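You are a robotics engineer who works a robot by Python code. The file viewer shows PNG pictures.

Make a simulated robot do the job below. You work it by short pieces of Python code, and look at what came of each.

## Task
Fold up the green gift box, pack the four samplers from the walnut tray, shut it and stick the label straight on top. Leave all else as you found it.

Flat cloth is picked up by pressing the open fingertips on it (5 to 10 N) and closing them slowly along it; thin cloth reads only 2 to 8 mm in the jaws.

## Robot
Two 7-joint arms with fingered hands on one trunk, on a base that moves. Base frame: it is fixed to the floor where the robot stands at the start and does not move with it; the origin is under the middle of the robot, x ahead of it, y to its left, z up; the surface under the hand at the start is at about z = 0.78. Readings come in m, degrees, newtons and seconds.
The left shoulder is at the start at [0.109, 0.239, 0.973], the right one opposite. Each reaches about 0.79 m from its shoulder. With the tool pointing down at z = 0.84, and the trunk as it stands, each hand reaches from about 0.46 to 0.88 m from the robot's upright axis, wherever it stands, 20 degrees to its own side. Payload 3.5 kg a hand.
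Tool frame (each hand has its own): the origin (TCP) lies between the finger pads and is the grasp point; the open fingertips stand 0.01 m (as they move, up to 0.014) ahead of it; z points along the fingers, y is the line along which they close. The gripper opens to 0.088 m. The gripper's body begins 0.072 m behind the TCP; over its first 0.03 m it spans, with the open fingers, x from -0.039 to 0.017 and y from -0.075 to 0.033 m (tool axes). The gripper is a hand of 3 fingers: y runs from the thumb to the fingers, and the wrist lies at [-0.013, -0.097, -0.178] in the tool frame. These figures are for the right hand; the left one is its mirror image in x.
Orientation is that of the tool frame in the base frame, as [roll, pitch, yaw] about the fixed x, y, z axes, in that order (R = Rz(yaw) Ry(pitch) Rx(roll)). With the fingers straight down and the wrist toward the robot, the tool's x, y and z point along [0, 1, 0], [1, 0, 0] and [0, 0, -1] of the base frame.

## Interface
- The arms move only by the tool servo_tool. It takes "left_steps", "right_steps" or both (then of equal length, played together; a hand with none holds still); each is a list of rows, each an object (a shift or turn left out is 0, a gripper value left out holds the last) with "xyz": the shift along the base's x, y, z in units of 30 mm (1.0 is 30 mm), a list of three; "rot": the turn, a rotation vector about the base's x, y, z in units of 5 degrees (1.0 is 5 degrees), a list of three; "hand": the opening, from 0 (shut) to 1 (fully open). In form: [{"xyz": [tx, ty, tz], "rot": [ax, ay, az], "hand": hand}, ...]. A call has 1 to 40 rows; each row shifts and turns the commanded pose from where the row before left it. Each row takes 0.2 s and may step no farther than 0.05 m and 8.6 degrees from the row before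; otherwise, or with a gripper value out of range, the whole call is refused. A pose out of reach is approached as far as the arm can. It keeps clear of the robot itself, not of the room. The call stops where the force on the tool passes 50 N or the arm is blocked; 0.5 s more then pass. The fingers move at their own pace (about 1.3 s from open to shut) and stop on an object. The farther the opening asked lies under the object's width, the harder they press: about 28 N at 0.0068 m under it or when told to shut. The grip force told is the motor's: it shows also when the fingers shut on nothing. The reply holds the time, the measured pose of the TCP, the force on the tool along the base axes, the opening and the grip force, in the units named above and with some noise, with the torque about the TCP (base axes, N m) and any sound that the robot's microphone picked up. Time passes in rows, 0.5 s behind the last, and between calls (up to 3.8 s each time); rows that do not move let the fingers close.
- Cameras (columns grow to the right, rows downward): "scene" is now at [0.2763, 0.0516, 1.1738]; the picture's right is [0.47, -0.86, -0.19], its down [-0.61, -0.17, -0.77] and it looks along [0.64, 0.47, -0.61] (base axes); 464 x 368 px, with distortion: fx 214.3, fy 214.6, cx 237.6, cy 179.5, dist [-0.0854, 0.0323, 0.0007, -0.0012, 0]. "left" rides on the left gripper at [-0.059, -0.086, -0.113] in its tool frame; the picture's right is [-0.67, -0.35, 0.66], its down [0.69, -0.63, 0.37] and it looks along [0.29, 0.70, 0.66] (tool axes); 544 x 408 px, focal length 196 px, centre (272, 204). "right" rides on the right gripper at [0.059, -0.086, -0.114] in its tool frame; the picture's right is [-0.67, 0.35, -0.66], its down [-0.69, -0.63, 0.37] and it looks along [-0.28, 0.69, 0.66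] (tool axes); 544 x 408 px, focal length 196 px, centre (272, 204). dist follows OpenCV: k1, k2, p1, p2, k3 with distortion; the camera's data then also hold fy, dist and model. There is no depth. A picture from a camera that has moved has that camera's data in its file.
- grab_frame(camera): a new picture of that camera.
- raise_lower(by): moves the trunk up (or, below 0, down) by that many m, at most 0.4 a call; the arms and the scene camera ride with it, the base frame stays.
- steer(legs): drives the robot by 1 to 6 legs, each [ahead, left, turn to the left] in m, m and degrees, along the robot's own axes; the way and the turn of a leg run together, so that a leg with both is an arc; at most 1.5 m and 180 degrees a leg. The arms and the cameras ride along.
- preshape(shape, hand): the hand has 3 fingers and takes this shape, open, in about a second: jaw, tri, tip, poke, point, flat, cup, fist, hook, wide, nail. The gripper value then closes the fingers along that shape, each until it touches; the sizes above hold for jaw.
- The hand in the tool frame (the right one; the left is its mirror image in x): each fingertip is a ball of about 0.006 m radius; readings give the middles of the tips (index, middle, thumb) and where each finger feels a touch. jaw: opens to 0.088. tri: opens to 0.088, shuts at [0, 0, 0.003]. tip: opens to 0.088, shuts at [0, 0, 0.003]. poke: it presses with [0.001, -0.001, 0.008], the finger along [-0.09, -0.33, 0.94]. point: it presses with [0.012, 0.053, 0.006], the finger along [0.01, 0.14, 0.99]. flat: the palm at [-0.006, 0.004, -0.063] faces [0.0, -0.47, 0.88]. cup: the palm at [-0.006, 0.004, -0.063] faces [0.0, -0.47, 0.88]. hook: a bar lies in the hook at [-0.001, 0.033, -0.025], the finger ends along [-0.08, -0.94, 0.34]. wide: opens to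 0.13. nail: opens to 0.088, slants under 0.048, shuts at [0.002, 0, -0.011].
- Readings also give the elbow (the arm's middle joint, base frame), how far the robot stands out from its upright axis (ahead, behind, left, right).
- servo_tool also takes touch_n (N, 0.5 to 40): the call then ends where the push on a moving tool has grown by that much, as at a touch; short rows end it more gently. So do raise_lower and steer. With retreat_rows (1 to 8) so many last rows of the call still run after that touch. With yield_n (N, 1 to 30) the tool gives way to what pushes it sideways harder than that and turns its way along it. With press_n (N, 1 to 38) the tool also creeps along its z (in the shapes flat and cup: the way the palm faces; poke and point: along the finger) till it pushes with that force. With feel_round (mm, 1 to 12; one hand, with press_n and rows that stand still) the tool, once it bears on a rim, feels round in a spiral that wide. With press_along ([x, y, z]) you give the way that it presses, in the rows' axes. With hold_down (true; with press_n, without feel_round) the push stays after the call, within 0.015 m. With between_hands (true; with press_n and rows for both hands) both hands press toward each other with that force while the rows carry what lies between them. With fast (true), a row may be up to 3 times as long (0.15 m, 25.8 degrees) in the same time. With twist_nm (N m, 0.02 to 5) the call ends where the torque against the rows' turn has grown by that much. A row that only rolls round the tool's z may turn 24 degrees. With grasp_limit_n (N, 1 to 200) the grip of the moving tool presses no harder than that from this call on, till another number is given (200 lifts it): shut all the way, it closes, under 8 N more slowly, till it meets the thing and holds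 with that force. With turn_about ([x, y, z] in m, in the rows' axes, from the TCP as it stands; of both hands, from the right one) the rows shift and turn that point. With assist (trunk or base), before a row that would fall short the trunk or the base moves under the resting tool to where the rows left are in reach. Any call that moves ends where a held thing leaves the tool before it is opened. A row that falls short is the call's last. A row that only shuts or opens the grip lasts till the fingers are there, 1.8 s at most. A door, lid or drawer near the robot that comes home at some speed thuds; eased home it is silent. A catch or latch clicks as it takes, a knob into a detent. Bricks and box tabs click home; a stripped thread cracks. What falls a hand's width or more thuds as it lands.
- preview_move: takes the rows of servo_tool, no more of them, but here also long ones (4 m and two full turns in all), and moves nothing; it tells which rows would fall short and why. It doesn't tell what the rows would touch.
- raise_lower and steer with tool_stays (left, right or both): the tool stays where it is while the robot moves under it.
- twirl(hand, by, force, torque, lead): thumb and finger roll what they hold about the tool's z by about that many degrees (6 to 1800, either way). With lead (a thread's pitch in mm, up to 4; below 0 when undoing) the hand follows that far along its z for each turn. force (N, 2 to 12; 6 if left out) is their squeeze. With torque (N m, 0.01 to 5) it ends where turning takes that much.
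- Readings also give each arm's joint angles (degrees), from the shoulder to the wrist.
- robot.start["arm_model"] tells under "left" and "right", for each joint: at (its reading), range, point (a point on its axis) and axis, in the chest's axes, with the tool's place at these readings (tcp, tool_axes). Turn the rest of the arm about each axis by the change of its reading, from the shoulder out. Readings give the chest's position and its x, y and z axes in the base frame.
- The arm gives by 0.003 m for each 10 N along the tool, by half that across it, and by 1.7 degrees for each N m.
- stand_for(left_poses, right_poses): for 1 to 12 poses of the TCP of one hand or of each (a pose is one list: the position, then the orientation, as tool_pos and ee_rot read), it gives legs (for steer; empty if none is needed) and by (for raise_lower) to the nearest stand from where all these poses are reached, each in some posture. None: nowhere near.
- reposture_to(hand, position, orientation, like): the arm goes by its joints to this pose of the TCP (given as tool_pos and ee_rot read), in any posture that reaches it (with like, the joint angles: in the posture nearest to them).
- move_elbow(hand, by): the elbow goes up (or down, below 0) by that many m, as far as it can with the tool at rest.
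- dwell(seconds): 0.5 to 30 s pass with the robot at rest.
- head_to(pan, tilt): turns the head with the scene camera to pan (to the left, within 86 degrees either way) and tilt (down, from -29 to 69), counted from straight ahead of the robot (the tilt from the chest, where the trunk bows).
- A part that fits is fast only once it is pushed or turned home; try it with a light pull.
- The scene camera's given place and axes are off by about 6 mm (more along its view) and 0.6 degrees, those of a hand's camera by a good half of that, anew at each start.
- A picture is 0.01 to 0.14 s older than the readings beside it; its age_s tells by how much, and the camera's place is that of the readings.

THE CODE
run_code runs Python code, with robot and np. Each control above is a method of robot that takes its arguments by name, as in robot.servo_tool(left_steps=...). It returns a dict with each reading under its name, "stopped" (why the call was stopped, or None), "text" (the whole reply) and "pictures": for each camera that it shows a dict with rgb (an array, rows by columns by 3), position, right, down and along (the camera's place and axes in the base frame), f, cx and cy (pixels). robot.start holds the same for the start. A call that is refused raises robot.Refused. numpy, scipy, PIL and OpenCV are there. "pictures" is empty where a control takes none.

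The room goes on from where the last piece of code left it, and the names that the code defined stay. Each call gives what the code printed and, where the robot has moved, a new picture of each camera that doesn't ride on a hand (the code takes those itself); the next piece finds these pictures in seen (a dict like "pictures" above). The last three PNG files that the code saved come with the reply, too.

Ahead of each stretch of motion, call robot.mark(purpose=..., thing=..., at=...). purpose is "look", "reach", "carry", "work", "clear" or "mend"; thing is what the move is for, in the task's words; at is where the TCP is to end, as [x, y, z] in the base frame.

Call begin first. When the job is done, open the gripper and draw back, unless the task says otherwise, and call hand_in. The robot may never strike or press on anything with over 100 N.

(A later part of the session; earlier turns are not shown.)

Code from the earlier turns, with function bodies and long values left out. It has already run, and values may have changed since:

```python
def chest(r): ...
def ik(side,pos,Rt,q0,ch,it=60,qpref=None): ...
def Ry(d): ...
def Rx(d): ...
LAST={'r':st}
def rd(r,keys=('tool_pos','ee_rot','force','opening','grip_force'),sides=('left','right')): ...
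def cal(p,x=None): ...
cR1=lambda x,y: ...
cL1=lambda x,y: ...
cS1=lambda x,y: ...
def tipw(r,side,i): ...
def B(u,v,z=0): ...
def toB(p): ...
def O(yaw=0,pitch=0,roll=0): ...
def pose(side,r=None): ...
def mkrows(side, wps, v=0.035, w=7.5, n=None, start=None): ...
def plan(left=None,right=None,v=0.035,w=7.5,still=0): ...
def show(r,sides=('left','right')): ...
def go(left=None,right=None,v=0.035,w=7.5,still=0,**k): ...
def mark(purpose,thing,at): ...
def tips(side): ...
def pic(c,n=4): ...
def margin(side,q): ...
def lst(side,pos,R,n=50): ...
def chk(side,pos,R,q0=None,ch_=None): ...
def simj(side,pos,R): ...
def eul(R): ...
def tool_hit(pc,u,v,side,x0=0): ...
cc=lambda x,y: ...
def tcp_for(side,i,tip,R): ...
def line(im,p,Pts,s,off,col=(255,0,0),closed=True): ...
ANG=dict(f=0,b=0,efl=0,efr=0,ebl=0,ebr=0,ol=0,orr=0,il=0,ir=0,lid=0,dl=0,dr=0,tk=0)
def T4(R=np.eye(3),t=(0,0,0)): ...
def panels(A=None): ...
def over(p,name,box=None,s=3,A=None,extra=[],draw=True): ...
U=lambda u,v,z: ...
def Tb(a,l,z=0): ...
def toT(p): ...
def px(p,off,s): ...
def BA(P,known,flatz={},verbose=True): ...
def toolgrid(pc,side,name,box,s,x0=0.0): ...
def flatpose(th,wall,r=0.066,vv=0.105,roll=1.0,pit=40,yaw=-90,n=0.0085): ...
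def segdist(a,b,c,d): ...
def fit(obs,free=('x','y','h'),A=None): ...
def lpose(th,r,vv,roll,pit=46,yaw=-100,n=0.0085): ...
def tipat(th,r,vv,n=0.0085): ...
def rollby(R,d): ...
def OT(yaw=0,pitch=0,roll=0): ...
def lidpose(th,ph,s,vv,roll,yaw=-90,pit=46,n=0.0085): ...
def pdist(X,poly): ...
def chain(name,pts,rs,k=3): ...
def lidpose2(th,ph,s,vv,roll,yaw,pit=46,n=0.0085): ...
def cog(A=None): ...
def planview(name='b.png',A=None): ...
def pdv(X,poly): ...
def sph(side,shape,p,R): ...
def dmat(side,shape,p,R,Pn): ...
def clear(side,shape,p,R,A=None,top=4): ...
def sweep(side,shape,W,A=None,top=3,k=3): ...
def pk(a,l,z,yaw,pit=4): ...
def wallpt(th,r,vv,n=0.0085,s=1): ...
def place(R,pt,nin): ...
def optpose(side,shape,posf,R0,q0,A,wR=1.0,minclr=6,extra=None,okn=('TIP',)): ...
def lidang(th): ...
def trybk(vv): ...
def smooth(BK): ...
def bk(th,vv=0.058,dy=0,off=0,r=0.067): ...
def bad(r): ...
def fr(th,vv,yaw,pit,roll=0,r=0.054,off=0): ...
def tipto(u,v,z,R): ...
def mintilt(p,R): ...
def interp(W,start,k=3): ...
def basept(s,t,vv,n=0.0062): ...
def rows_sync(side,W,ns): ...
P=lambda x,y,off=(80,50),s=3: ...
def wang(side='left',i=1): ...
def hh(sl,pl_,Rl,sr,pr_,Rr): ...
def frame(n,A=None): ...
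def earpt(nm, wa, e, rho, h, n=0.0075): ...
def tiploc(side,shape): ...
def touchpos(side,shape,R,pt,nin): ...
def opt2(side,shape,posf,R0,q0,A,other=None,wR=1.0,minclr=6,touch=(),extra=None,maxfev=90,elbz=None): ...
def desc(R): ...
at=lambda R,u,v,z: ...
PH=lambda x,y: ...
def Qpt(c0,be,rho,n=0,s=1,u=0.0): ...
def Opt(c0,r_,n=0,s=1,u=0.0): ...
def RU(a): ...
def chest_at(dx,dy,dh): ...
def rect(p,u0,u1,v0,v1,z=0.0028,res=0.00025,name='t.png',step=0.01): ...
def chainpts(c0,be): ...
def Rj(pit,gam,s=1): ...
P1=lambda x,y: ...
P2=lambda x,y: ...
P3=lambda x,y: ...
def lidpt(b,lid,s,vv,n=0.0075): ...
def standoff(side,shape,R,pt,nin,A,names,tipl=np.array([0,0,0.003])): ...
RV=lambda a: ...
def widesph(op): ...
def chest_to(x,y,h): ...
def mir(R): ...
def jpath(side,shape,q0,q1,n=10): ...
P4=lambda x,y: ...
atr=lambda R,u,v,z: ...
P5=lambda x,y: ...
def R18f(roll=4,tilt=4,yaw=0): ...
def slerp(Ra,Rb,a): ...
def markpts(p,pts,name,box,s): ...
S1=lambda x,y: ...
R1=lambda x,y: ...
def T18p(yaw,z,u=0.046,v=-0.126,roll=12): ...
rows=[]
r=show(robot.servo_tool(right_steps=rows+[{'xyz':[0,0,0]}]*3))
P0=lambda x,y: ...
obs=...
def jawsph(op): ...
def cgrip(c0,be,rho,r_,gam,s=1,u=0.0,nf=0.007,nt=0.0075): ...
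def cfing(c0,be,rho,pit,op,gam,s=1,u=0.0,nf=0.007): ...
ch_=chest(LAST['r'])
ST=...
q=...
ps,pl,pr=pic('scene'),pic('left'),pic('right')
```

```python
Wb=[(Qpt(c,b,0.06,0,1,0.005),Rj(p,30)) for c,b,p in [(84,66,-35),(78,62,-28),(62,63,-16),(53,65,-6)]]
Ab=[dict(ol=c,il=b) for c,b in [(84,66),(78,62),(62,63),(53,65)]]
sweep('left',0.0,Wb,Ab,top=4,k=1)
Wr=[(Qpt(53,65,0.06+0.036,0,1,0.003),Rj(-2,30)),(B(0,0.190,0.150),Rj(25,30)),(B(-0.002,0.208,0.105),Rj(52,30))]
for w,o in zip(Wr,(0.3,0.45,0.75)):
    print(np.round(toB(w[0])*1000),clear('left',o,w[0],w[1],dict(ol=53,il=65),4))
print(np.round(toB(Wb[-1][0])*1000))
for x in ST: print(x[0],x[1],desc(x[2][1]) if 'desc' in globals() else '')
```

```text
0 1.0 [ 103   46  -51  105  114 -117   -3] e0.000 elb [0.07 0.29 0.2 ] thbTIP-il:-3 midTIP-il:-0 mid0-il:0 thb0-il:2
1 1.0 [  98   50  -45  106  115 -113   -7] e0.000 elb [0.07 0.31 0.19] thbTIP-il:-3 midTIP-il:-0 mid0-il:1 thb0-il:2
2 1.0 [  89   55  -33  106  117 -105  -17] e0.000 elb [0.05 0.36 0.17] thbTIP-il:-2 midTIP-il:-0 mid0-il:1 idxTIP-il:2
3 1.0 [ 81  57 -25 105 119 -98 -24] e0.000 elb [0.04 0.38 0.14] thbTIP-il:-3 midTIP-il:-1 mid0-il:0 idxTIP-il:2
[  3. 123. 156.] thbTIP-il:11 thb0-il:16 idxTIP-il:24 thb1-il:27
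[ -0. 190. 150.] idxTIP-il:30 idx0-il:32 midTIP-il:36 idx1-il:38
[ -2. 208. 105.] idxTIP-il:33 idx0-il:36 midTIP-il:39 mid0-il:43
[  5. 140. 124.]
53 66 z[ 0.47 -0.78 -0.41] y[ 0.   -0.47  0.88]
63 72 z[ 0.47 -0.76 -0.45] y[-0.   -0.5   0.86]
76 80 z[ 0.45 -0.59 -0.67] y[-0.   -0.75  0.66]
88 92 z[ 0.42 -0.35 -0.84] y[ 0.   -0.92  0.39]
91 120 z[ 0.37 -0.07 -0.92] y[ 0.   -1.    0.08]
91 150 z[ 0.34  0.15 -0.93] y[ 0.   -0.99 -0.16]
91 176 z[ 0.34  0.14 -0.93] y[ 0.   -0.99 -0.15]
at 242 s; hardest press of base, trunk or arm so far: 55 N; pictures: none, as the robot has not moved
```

```python
mark('work','green gift box: left side wall',Wb[-1][0])
rl=mkrows('left',[(w[0],w[1]) for w in Wb],v=0.012,w=5)
rr_=[{'xyz':[0,0,-0.0005/0.03]}]*3+[{'xyz':[0,0,0]}]*(len(rl)-3)
print(len(rl))
r=show(robot.servo_tool(left_steps=rl,right_steps=rr_))
print(tips('left'),tips('right'))
ANG.update(ol=53,il=65)
pl,pr=pic('left'),pic('right')
over(pl,'l.png',None,2);over(pr,'r.png',None,2)
```

```text
9
t 243.9 stopped: None
  left box [  5.9 142.2 124.8] F [-0.7  2.1  1.8] open 0.0 grip 14.9 q [80.3, 56.9, -24.4, 106.0, 118.8, -98.8, -23.2] elb [0.2823, 1.0171, 0.9195]
  right box [ -24.4 -109.3   66.1] F [-0.7 -0.5  7.3] open 0.1155 grip 0.5 q [46.9, 79.4, -48.7, 135.9, 125.9, 34.5, -1.0] elb [0.1693, 0.0889, 0.902]
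  | left_touch: [[-0.0038, -0.0009, 0.0007], [0.0111, 0.0021, 0.0017], [-0.0005, -0.0035, 0.0039]]
  | right_touch: [-, [-0.0056, 0.0673, -0.0136], [0.0001, -0.0569, -0.0078]]
  | left joints allow a turn about the tool's z of: [220.0, -180.0]
  | right joints allow a turn about the tool's z of: [30.0, -20.0]
  | hardest press of base, trunk or arm so far: 55 N
  | stops so far: 2, the hardest at 51 N
[[  1.8 139.8 120.4]
 [ 15.7 137.8 127. ]
 [  7.  150.1 124.2]] [[  35.3 -113.8   85.3]
 [  41.1 -118.3   76.8]
 [ -88.3 -116.1   54.3]]
at 244 s; hardest press of base, trunk or arm so far: 55 N; pictures: scene, l.png, r.png
```

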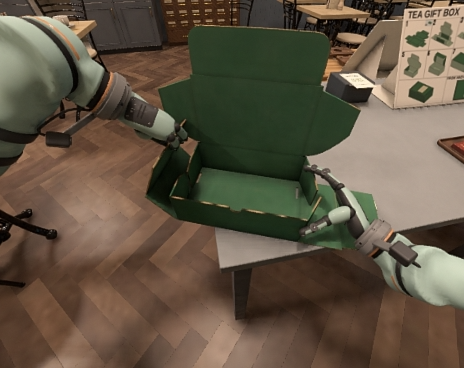

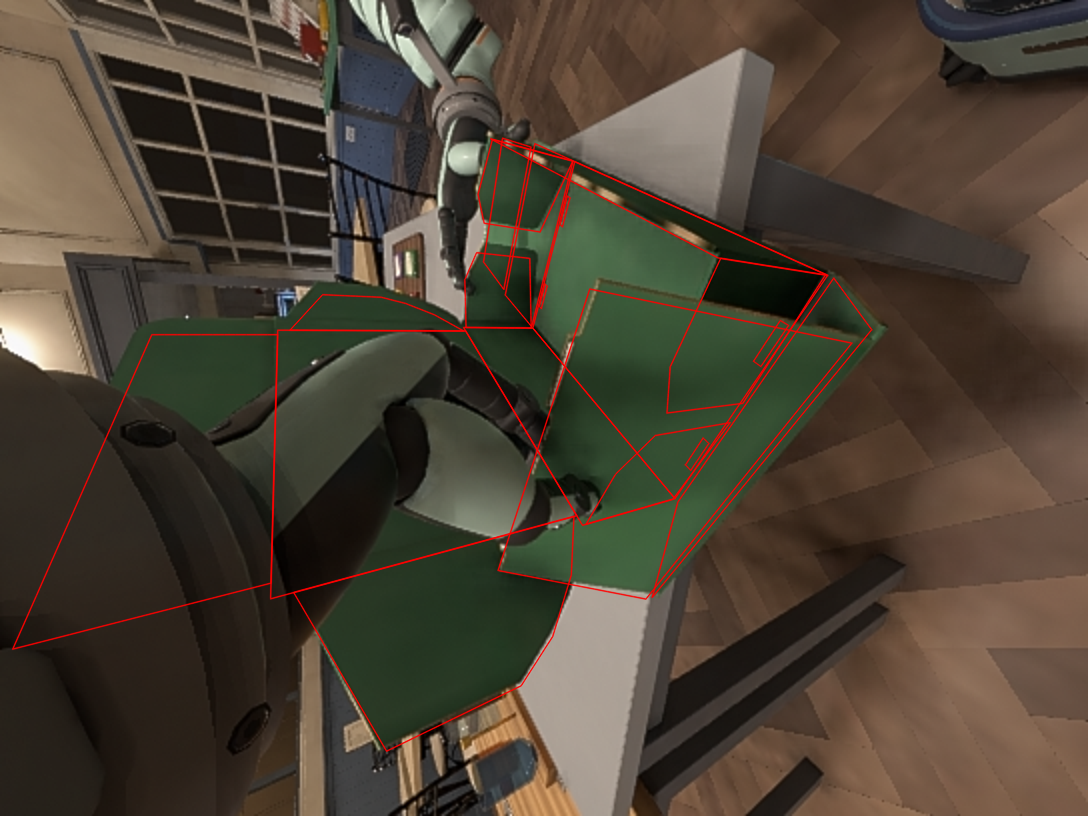

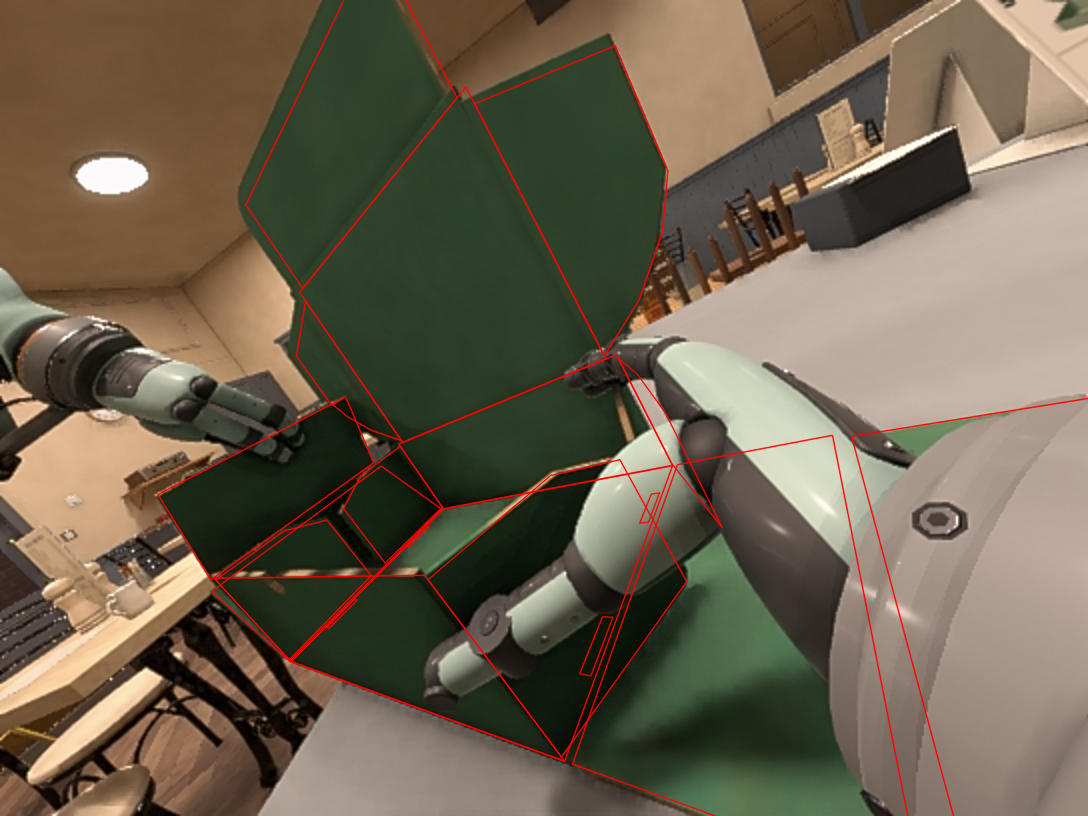

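```python
mark('reach','green gift box: left side wall',Wr[-1][0])
p0,R0=pose('left')
r=go(left=[(p0,R0,0.3),(Wr[0][0],Wr[0][1],0.3,0.018),(Wr[1][0],Wr[1][1],0.45),(Wr[2][0],Wr[2][1],0.78)],v=0.03,w=7)
print(tips('left'),tips('right'))
ps,pl,pr=pic('scene'),pic('left'),pic('right')
over(ps,'s.png',(100,60,400,300),4);over(pl,'l.png',None,2);over(pr,'r.png',None,2)
```

```text
t 248.6 stopped: None
  left box [ -3.  206.  104.7] F [-0.2 -0.4 -1. ] open 0.0691 grip 0.0 q [48.9, 42.5, 8.3, 91.4, 146.2, -84.8, -51.0] elb [0.2044, 1.0121, 0.7798]
  right box [ -24.4 -109.1   66. ] F [-1.6 -0.8  7.3] open 0.1152 grip 0.8 q [46.9, 79.4, -48.6, 135.9, 125.9, 34.4, -0.9] elb [0.1693, 0.0889, 0.902]
  | right_touch: [-, [-0.0066, 0.0676, -0.0148], [0.0006, -0.0566, -0.0075]]
  | left joints allow a turn about the tool's z of: [50.0, -60.0]
  | hardest press of base, trunk or arm so far: 55 N
  | stops so far: 2, the hardest at 51 N
[[ -5.2 176.1 133.3]
 [  7.3 182.7 138.3]
 [  0.2 229.6  71. ]] [[  35.4 -113.7   85.3]
 [  41.2 -118.1   76.7]
 [ -88.3 -116.    54.2]]
at 249 s; hardest press of base, trunk or arm so far: 55 N; pictures: scene, s.png, l.png, r.png
```

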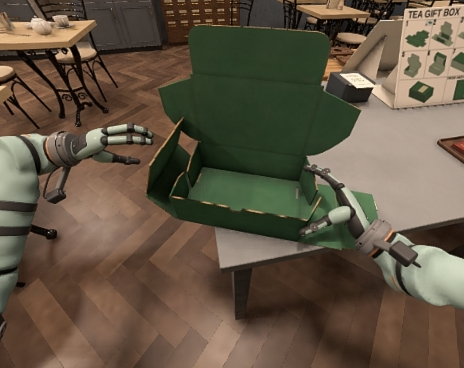

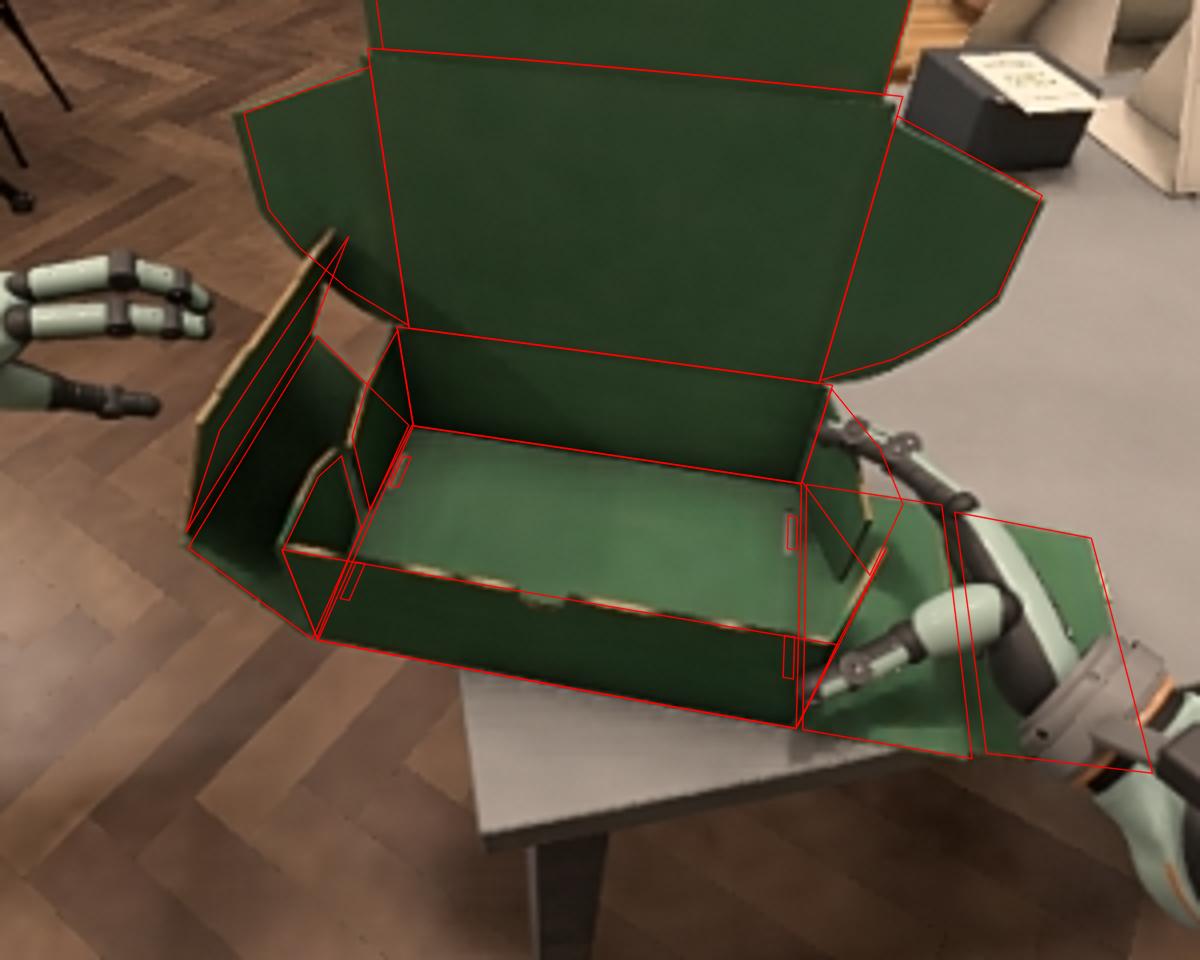

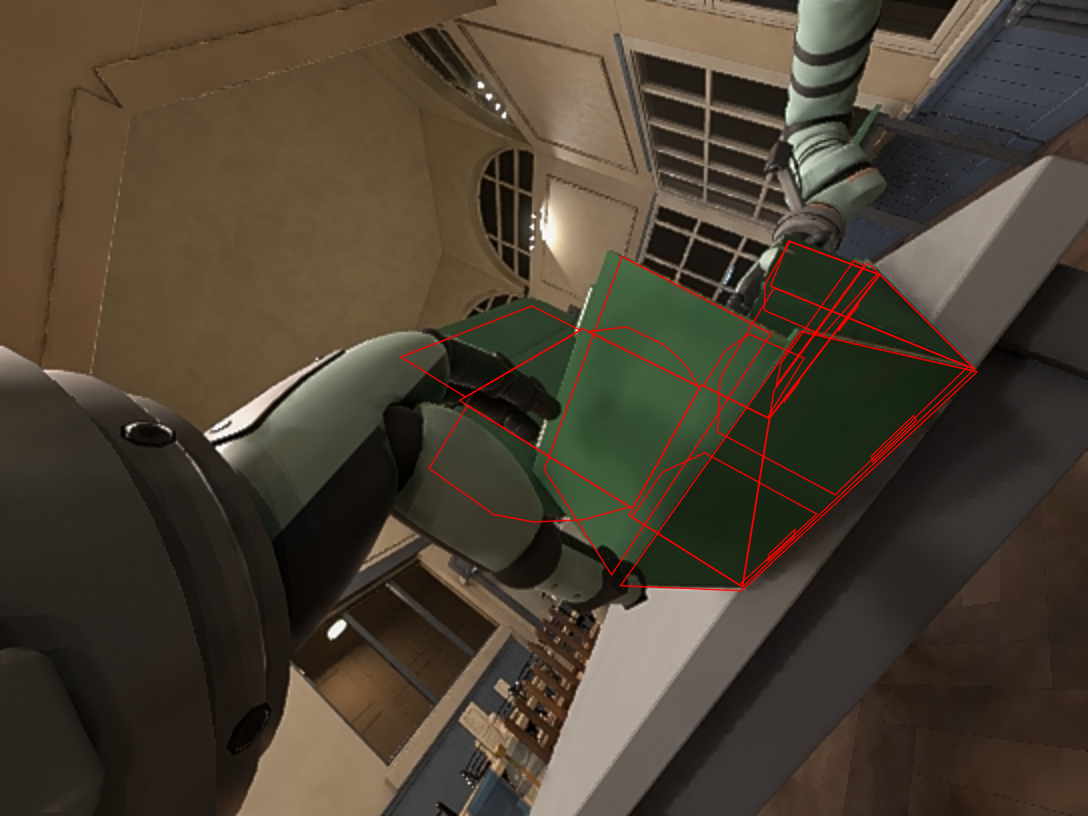

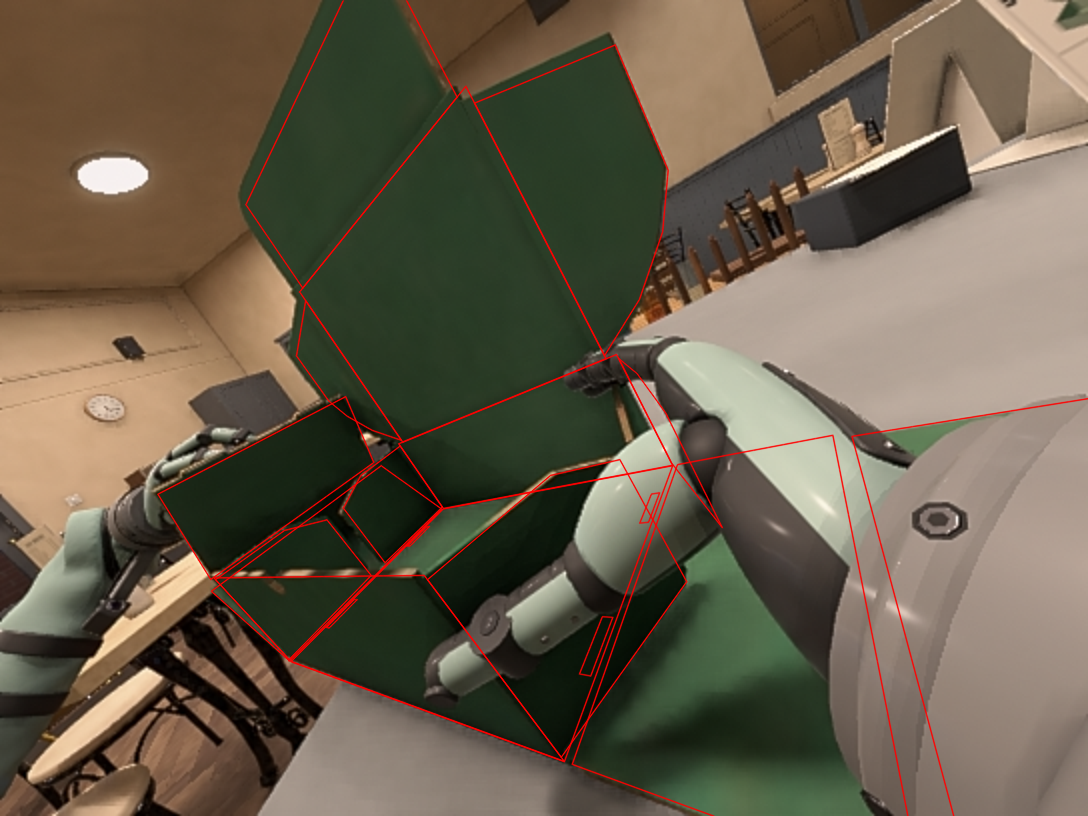

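```python
ANG.update(ol=53,il=62)
for x in ST:
    p,R,op,pit=x[2]
    print(x[0],x[1],round(op,2),clear('left',op,p,R,dict(ol=x[0],il=x[1]),6))
sweep('left',0.7,[(x[2][0],x[2][1]) for x in ST],[dict(ol=x[0],il=x[1]) for x in ST],top=1,k=1)
Pn=panels(dict(ol=91,il=176))
for k in Pn: 
    if k in('il','ol','efl','ebl') or k.startswith('slot'): print(k,[np.round(toB(p)*1000,1).tolist() for p in Pn[k]])
```

```text
53 66 0.8 idxTIP-il:-3 idx0-il:1 midTIP-il:4 mid0-il:8 idx1-il:10 mid1-il:17
63 72 0.68 idxTIP-il:-3 thbTIP-ol:1 idx0-il:2 thb0-ol:3 midTIP-il:3 thb1-ol:8
76 80 0.71 idxTIP-il:-3 thbTIP-ol:1 idx0-il:2 thb0-ol:2 midTIP-il:3 thb1-ol:6
88 92 0.7 idxTIP-il:-3 thbTIP-ol:1 thb0-ol:2 idx0-il:2 midTIP-il:3 thb1-ol:4
91 120 0.58 idxTIP-il:-2 thbTIP-ol:0 thb0-efl:1 thb0-ol:1 thb1-ol:1 thbTIP-efl:2
91 150 0.37 idxTIP-il:-1 thb1-ol:0 thb0-efl:0 thbTIP-ol:0 thb0-ol:1 thb1-efl:1
91 176 0.14 thbTIP-ol:0 idxTIP-il:0 midTIP-il:1 thbTIP-efl:2 thb0-ol:2 thb0-efl:2
0 1.0 [ 46  34   8  90 148 -82 -55] e0.000 elb [-0.05  0.36 -0.03] idxTIP-il:-3
1 1.0 [ 47  33   5  95 142 -78 -53] e0.000 elb [-0.05  0.35 -0.03] idxTIP-il:-3
2 1.0 [ 53  41  -3 101 130 -77 -45] e0.000 elb [-0.02  0.37  0.  ] idxTIP-il:-3
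3 1.0 [ 63  48 -15 104 121 -81 -34] e0.000 elb [0.01 0.38 0.05] idxTIP-il:-3
4 1.0 [ 73  51 -27 104 116 -89 -25] e0.000 elb [0.03 0.37 0.09] idxTIP-il:1
5 1.0 [ 81  52 -36 104 115 -97 -18] e0.000 elb [0.05 0.36 0.12] thb1-ol:5
6 1.0 [ 79  53 -35 103 115 -97 -20] e0.000 elb [0.04 0.36 0.12] thb2-ol:13
slotl0 [[-52.0, 111.0, 2.8], [-28.0, 111.0, 2.8], [-28.0, 116.0, 2.8], [-52.0, 116.0, 2.8]]
slotl1 [[28.0, 111.0, 2.8], [52.0, 111.0, 2.8], [52.0, 116.0, 2.8], [28.0, 116.0, 2.8]]
slotr0 [[-52.0, -111.0, 2.8], [-28.0, -111.0, 2.8], [-28.0, -116.0, 2.8], [-52.0, -116.0, 2.8]]
slotr1 [[28.0, -111.0, 2.8], [52.0, -111.0, 2.8], [52.0, -116.0, 2.8], [28.0, -116.0, 2.8]]
efl [[-78.0, 118.0, 4.8], [-7.1, 120.5, 5.4], [-7.5, 120.5, 63.4], [-33.6, 119.6, 76.2], [-78.6, 118.0, 76.8]]
ebl [[78.0, 118.0, 4.8], [7.0, 120.5, 4.8], [7.0, 120.5, 62.8], [33.0, 119.6, 75.8], [78.0, 118.0, 76.8]]
ol [[-78.0, 121.0, 2.8], [-78.0, 119.6, 80.8], [78.0, 119.6, 80.8], [78.0, 121.0, 2.8]]
il [[-74.0, 112.6, 80.9], [-70.0, 108.6, 4.5], [70.0, 108.6, 4.5], [74.0, 112.6, 80.9]]
at 249 s; hardest press of base, trunk or arm so far: 55 N; pictures: none, as the robot has not moved
```

```python
W1=[(x[2][0],x[2][1],x[2][2],0.012) for x in ST[:4]]
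W1[0]=(W1[0][0],W1[0][1],W1[0][2],0.02)
mark('work','green gift box: left side wall',W1[-1][0])
r=go(left=W1,w=5)
print(tips('left'),tips('right'))
ANG.update(ol=88,il=92)
ps,pl,pr=pic('scene'),pic('left'),pic('right')
over(ps,'s.png',(100,60,400,300),4);over(pl,'l.png',None,2);over(pr,'r.png',None,2)
```

```text
t 251.9 stopped: None
  left box [-4.1 99.2 79.4] F [-0.8  1.5  2.2] open 0.0647 grip 0.9 q [62.3, 47.3, -13.8, 105.1, 120.8, -81.6, -33.2] elb [0.251, 1.0043, 0.8269]
  right box [ -24.4 -109.1   66. ] F [-1.9 -1.6  7.7] open 0.1152 grip 0.4 q [46.9, 79.4, -48.6, 135.8, 125.9, 34.4, -0.9] elb [0.1693, 0.0889, 0.902]
  | left_touch: [[-0.0065, 0.0363, 0.0079], -, [-0.0005, -0.0334, 0.003]]
  | right_touch: [-, [-0.0063, 0.0664, -0.0136], [0.0003, -0.0561, -0.0082]]
  | left joints allow a turn about the tool's z of: [210.0, -130.0]
  | hardest press of base, trunk or arm so far: 55 N
  | stops so far: 2, the hardest at 51 N
[[ -7.   63.5  89.1]
 [  5.5  65.3  95.3]
 [ -2.9 133.2  62.1]] [[  35.4 -113.6   85.3]
 [  41.2 -118.    76.7]
 [ -88.2 -116.1   54.2]]
at 252 s; hardest press of base, trunk or arm so far: 55 N; pictures: scene, s.png, l.png, r.png
```

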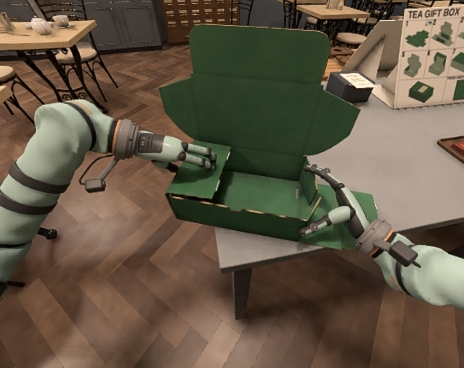

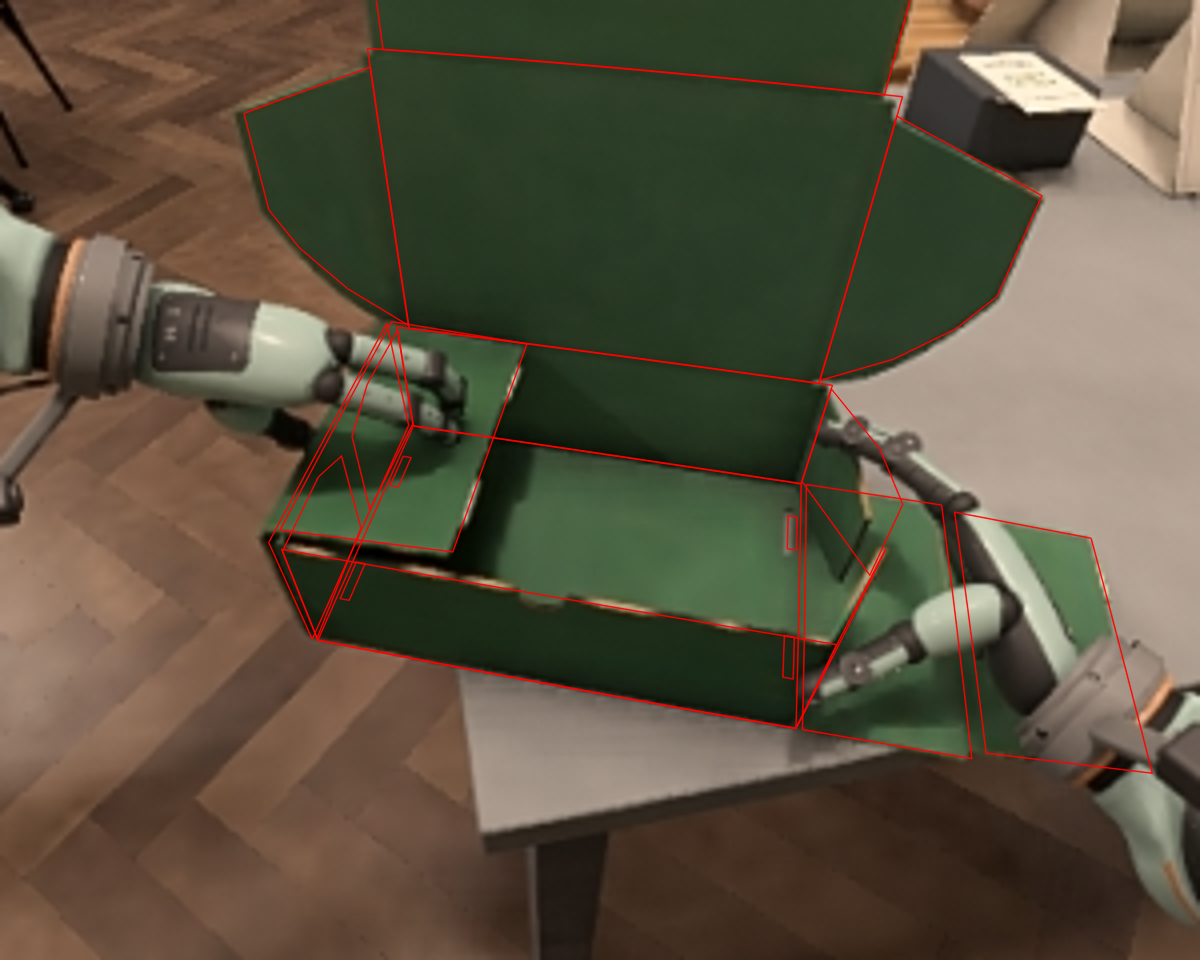

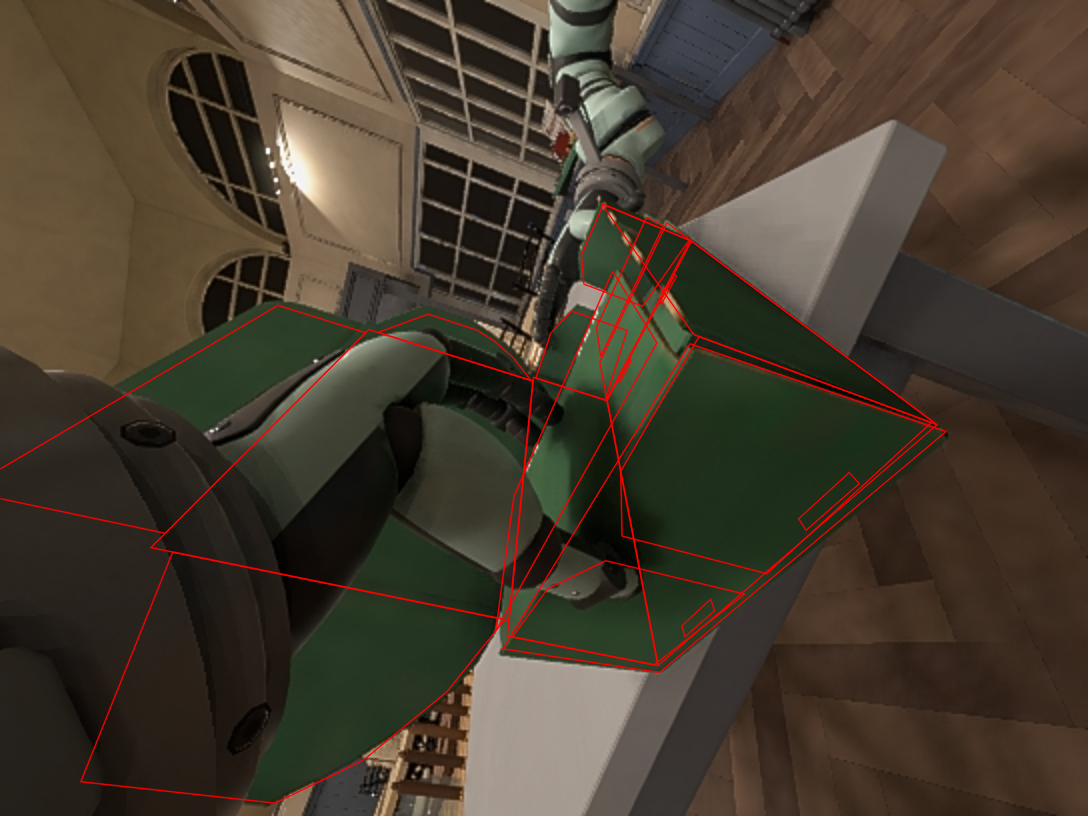

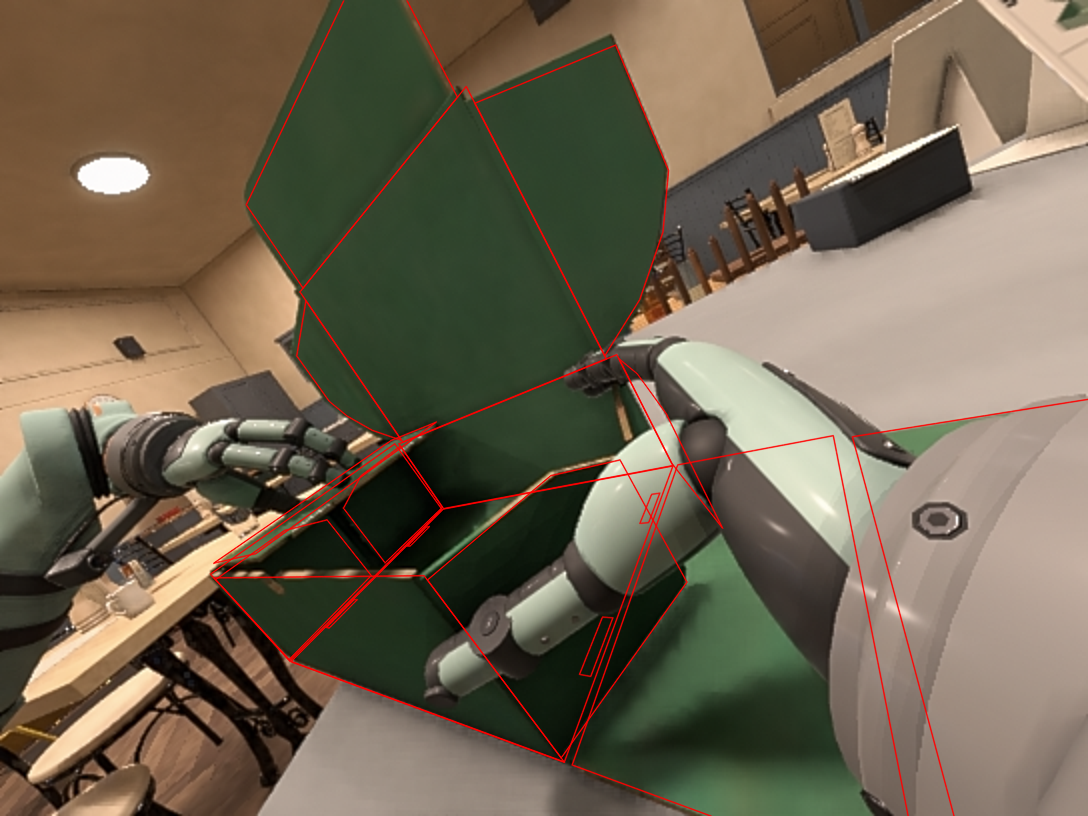

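```python
W2=[]
for c,b,rho,r_ in [(90,106,0.054,0.061),(91,120,None,None),(91,135,0.046,0.05),(91,150,None,None)]:
    if rho is None:
        x=[x for x in ST if x[1]==b][0][2]
    else: x=cgrip(c,b,rho,r_,{106:25,135:21}[b],1,-0.003)
    print(c,b,np.round(toB(x[0])*1000,1),round(x[2],2),round(x[3],1),clear('left',x[2],x[0],x[1],dict(ol=c,il=b),4))
    W2.append((x[0],x[1],x[2],0.008))
mark('work','green gift box: left inner wall',W2[-1][0])
r=go(left=W2,w=4,touch_n=14)
print(tips('left'),tips('right'))
ANG.update(ol=91,il=150)
ps,pl,pr=pic('scene'),pic('left'),pic('right')
over(ps,'s.png',(100,60,400,300),4);over(pl,'l.png',None,2);over(pr,'r.png',(60,120,360,400),4)
```

```text
90 106 [-6.1 95.4 71.2] 0.64 11.0 idxTIP-il:-3 thbTIP-ol:1 thb0-ol:1 thbTIP-efl:1
91 120 [-3.  96.2 61.4] 0.58 4.5 idxTIP-il:-2 thbTIP-ol:0 thb0-efl:1 thb0-ol:1
91 135 [ -5.9 102.   55.1] 0.45 2.5 idxTIP-il:-1 thbTIP-efl:0 thbTIP-ol:0 thb0-efl:1
91 150 [ -2.9 105.2  48.5] 0.37 -9.0 idxTIP-il:-1 thb1-ol:0 thb0-efl:0 thbTIP-ol:0
t 254.4 stopped: None
  left box [ -3.7 104.   48.8] F [-0.1  0.3  1.2] open 0.0338 grip 5.8 q [80.3, 51.8, -35.2, 104.9, 114.5, -97.9, -16.7] elb [0.2937, 0.9935, 0.8983]
  right box [ -24.3 -109.3   66.1] F [-1.  -1.7  7.3] open 0.1152 grip 0.9 q [46.9, 79.5, -48.5, 135.8, 125.8, 34.0, -0.6] elb [0.1693, 0.0889, 0.902]
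  | left_touch: [[-0.0068, 0.0197, 0.0064], -, [0.0003, -0.0162, 0.0016]]
  | right_touch: [-, [-0.0062, 0.0669, -0.0137], [-0.0016, -0.0534, -0.0131]]
  | left joints allow a turn about the tool's z of: [220.0, -170.0]
  | hardest press of base, trunk or arm so far: 55 N
  | stops so far: 2, the hardest at 51 N
[[ -7.   82.3  39.9]
 [  5.5  82.8  45.4]
 [ -2.9 124.4  50.6]] [[  35.4 -113.6   85.3]
 [  41.3 -118.    76.8]
 [ -87.  -116.3   53.6]]
at 255 s; hardest press of base, trunk or arm so far: 55 N; pictures: scene, s.png, l.png, r.png
```

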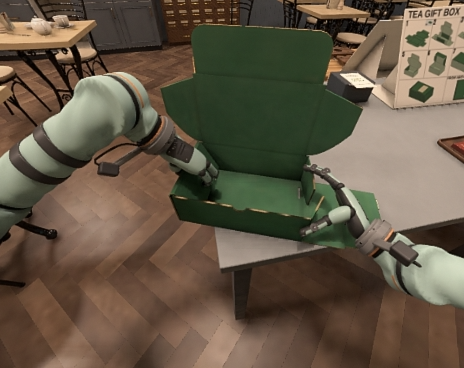

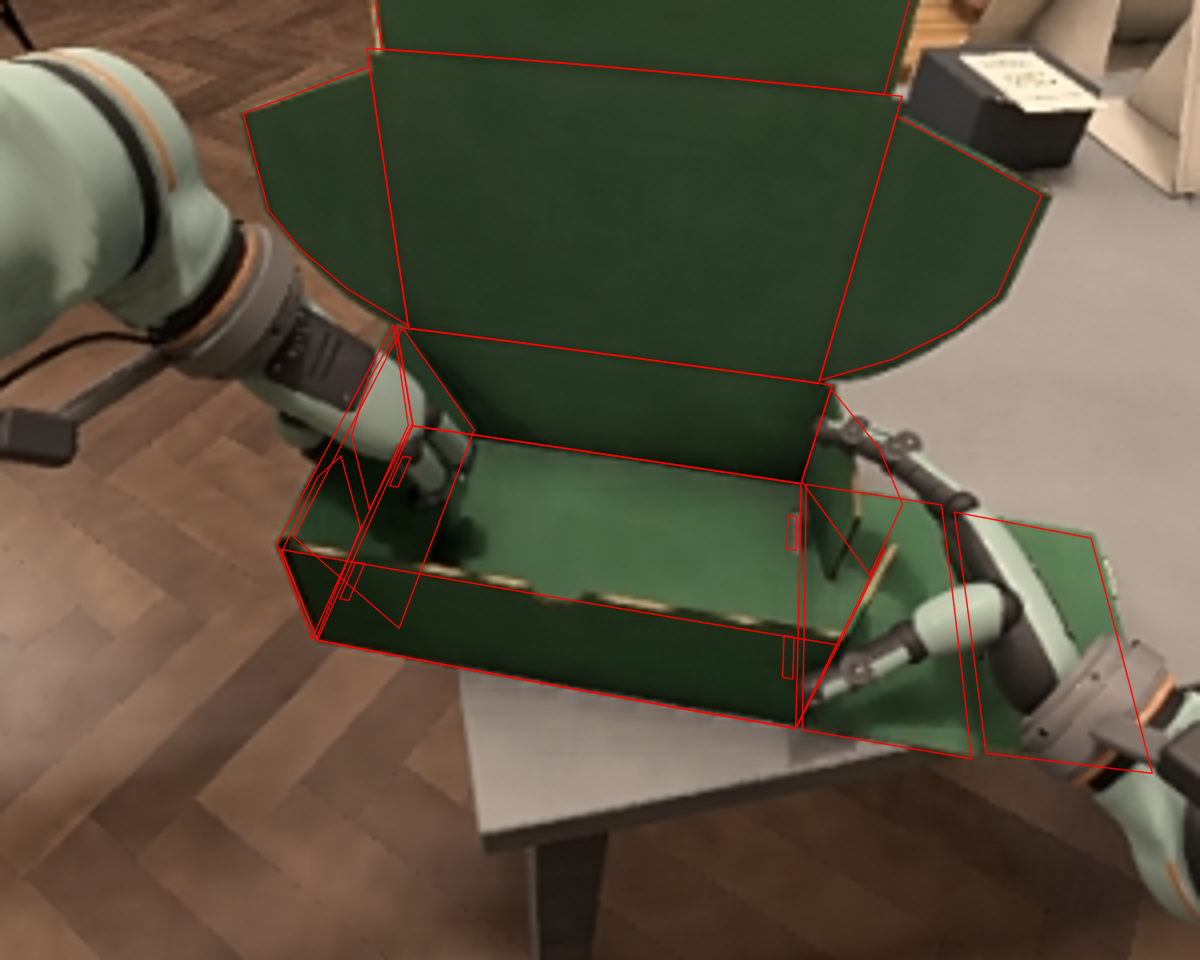

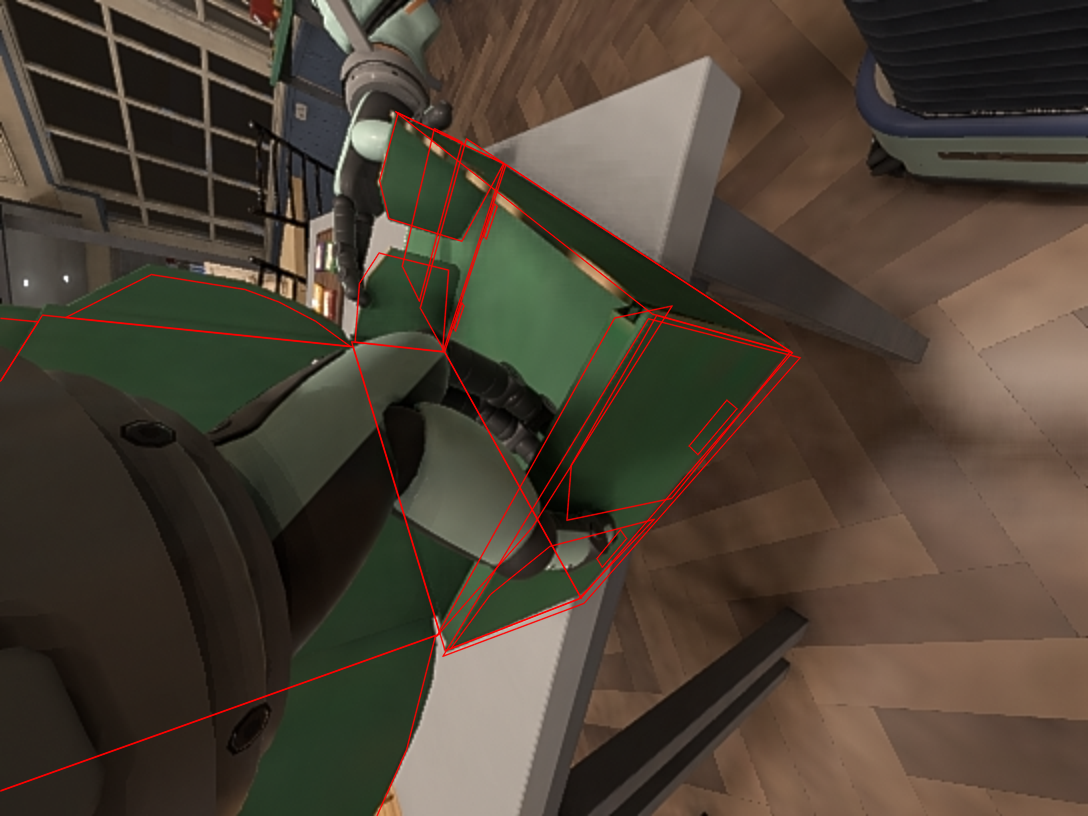

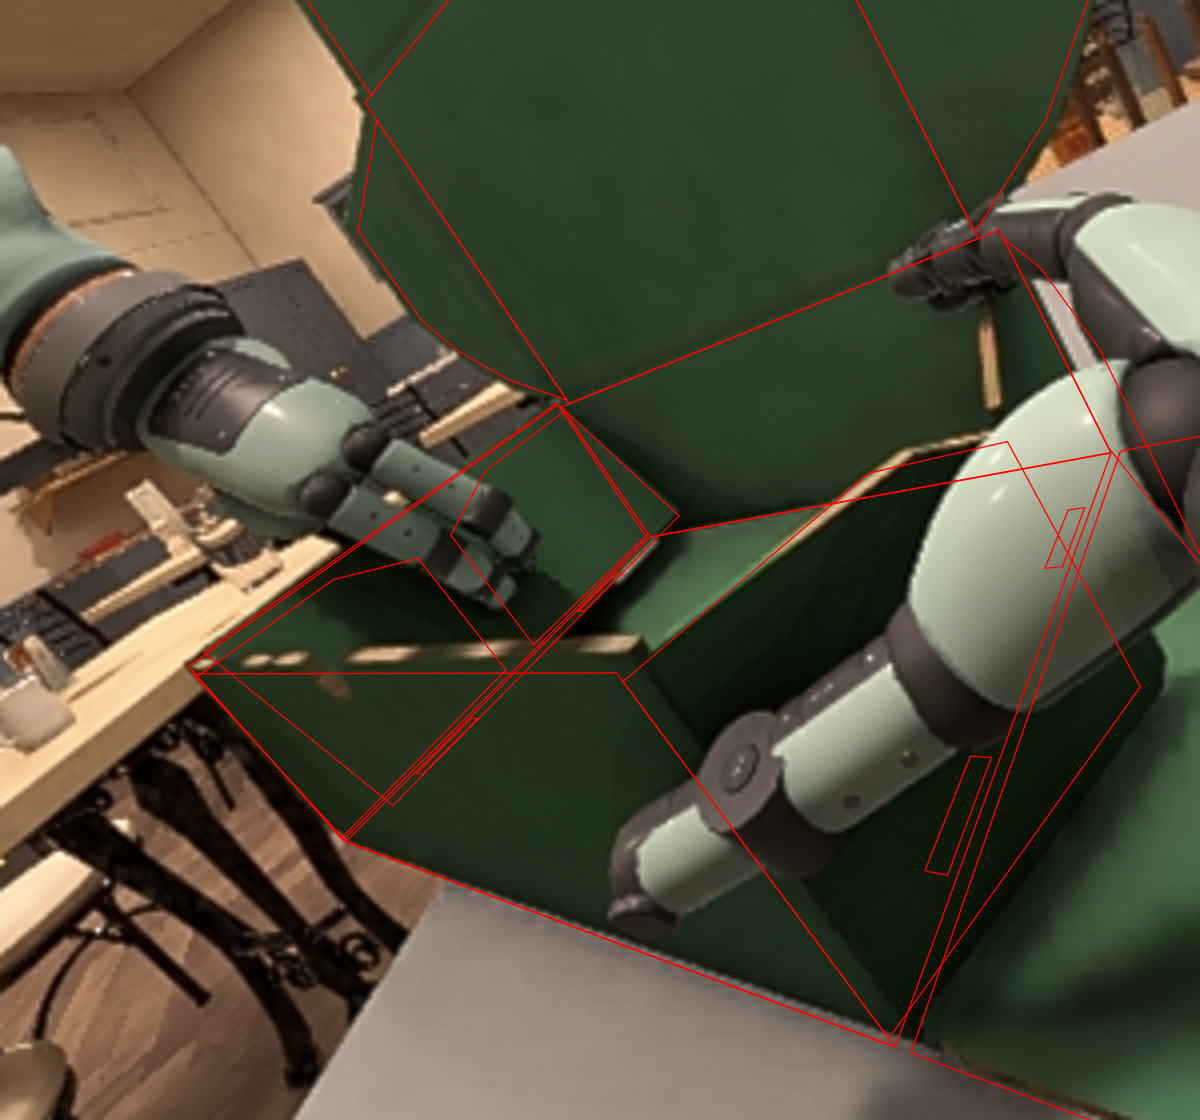

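```python
x=cgrip(91,165,0.046,0.038,20,1,-0.002)
print(np.round(toB(x[0])*1000,1),x[2],x[3])
Rf=Rj(-6,20)
pf=B(-0.003,0.1155,0.037)
print(clear('left',0.1,pf,Rf,dict(ol=90,il=180),8))
W3=[(B(-0.003,0.111,0.042),Rj(-9,20),0.22,0.004),(pf,Rf,0.0,0.004)]
mark('work','green gift box: left inner wall tabs',pf)
r=go(left=W3,w=4,still=3,grasp_limit_n=25)
print(tips('left'),tips('right'))
ANG.update(ol=90,il=180)
ps,pl,pr=pic('scene'),pic('left'),pic('right')
over(ps,'s.png',(100,60,400,300),4);over(pl,'l.png',None,2);over(pr,'r.png',(60,120,360,400),4,draw=False)
```

```text
[ -4.9 111.2  40.9] 0.2403551895837276 -3.9518336965745187
thbTIP-ol:-2 thb0-ol:0 thbTIP-efl:0 thb0-efl:1 idxTIP-il:2 midTIP-il:3 thbTIP-ebl:4 thb1-ol:4
t 256.6 stopped: None
  left box [ -1.8 114.8  39.7] F [ 1.7 -1.1  5.8] open 0.0121 grip 25.0 q [76.2, 51.7, -31.7, 104.3, 114.6, -97.3, -20.2] elb [0.2863, 0.9997, 0.885]
  right box [ -23.6 -109.1   65.2] F [ 0.  -1.3  7.1] open 0.1152 grip 0.3 q [46.9, 79.5, -48.5, 135.7, 125.9, 33.9, -0.5] elb [0.1693, 0.0889, 0.902]
  | left_mean force: [0.25, -1.26, 5.71]
  | left_touch: [[-0.007, 0.0062, 0.0015], [0.0087, 0.0058, 0.0027], [0.0002, -0.0035, 0.0002]]
  | right_mean force: [-0.5, -1.1, 6.98]
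  | right_touch: [-, [-0.0063, 0.0663, -0.014], [-0.001, -0.0541, -0.0128]]
  | left joints allow a turn about the tool's z of: [220.0, -170.0]
  | hardest press of base, trunk or arm so far: 55 N
  | stops so far: 2, the hardest at 51 N
[[ -7.4 105.8  34.6]
 [  7.3 105.5  39.5]
 [ -2.1 121.7  40.4]] [[  36.2 -113.4   84.4]
 [  42.  -117.8   75.9]
 [ -87.4 -116.1   53.2]]
at 257 s; hardest press of base, trunk or arm so far: 55 N; pictures: scene, s.png, l.png, r.png
```

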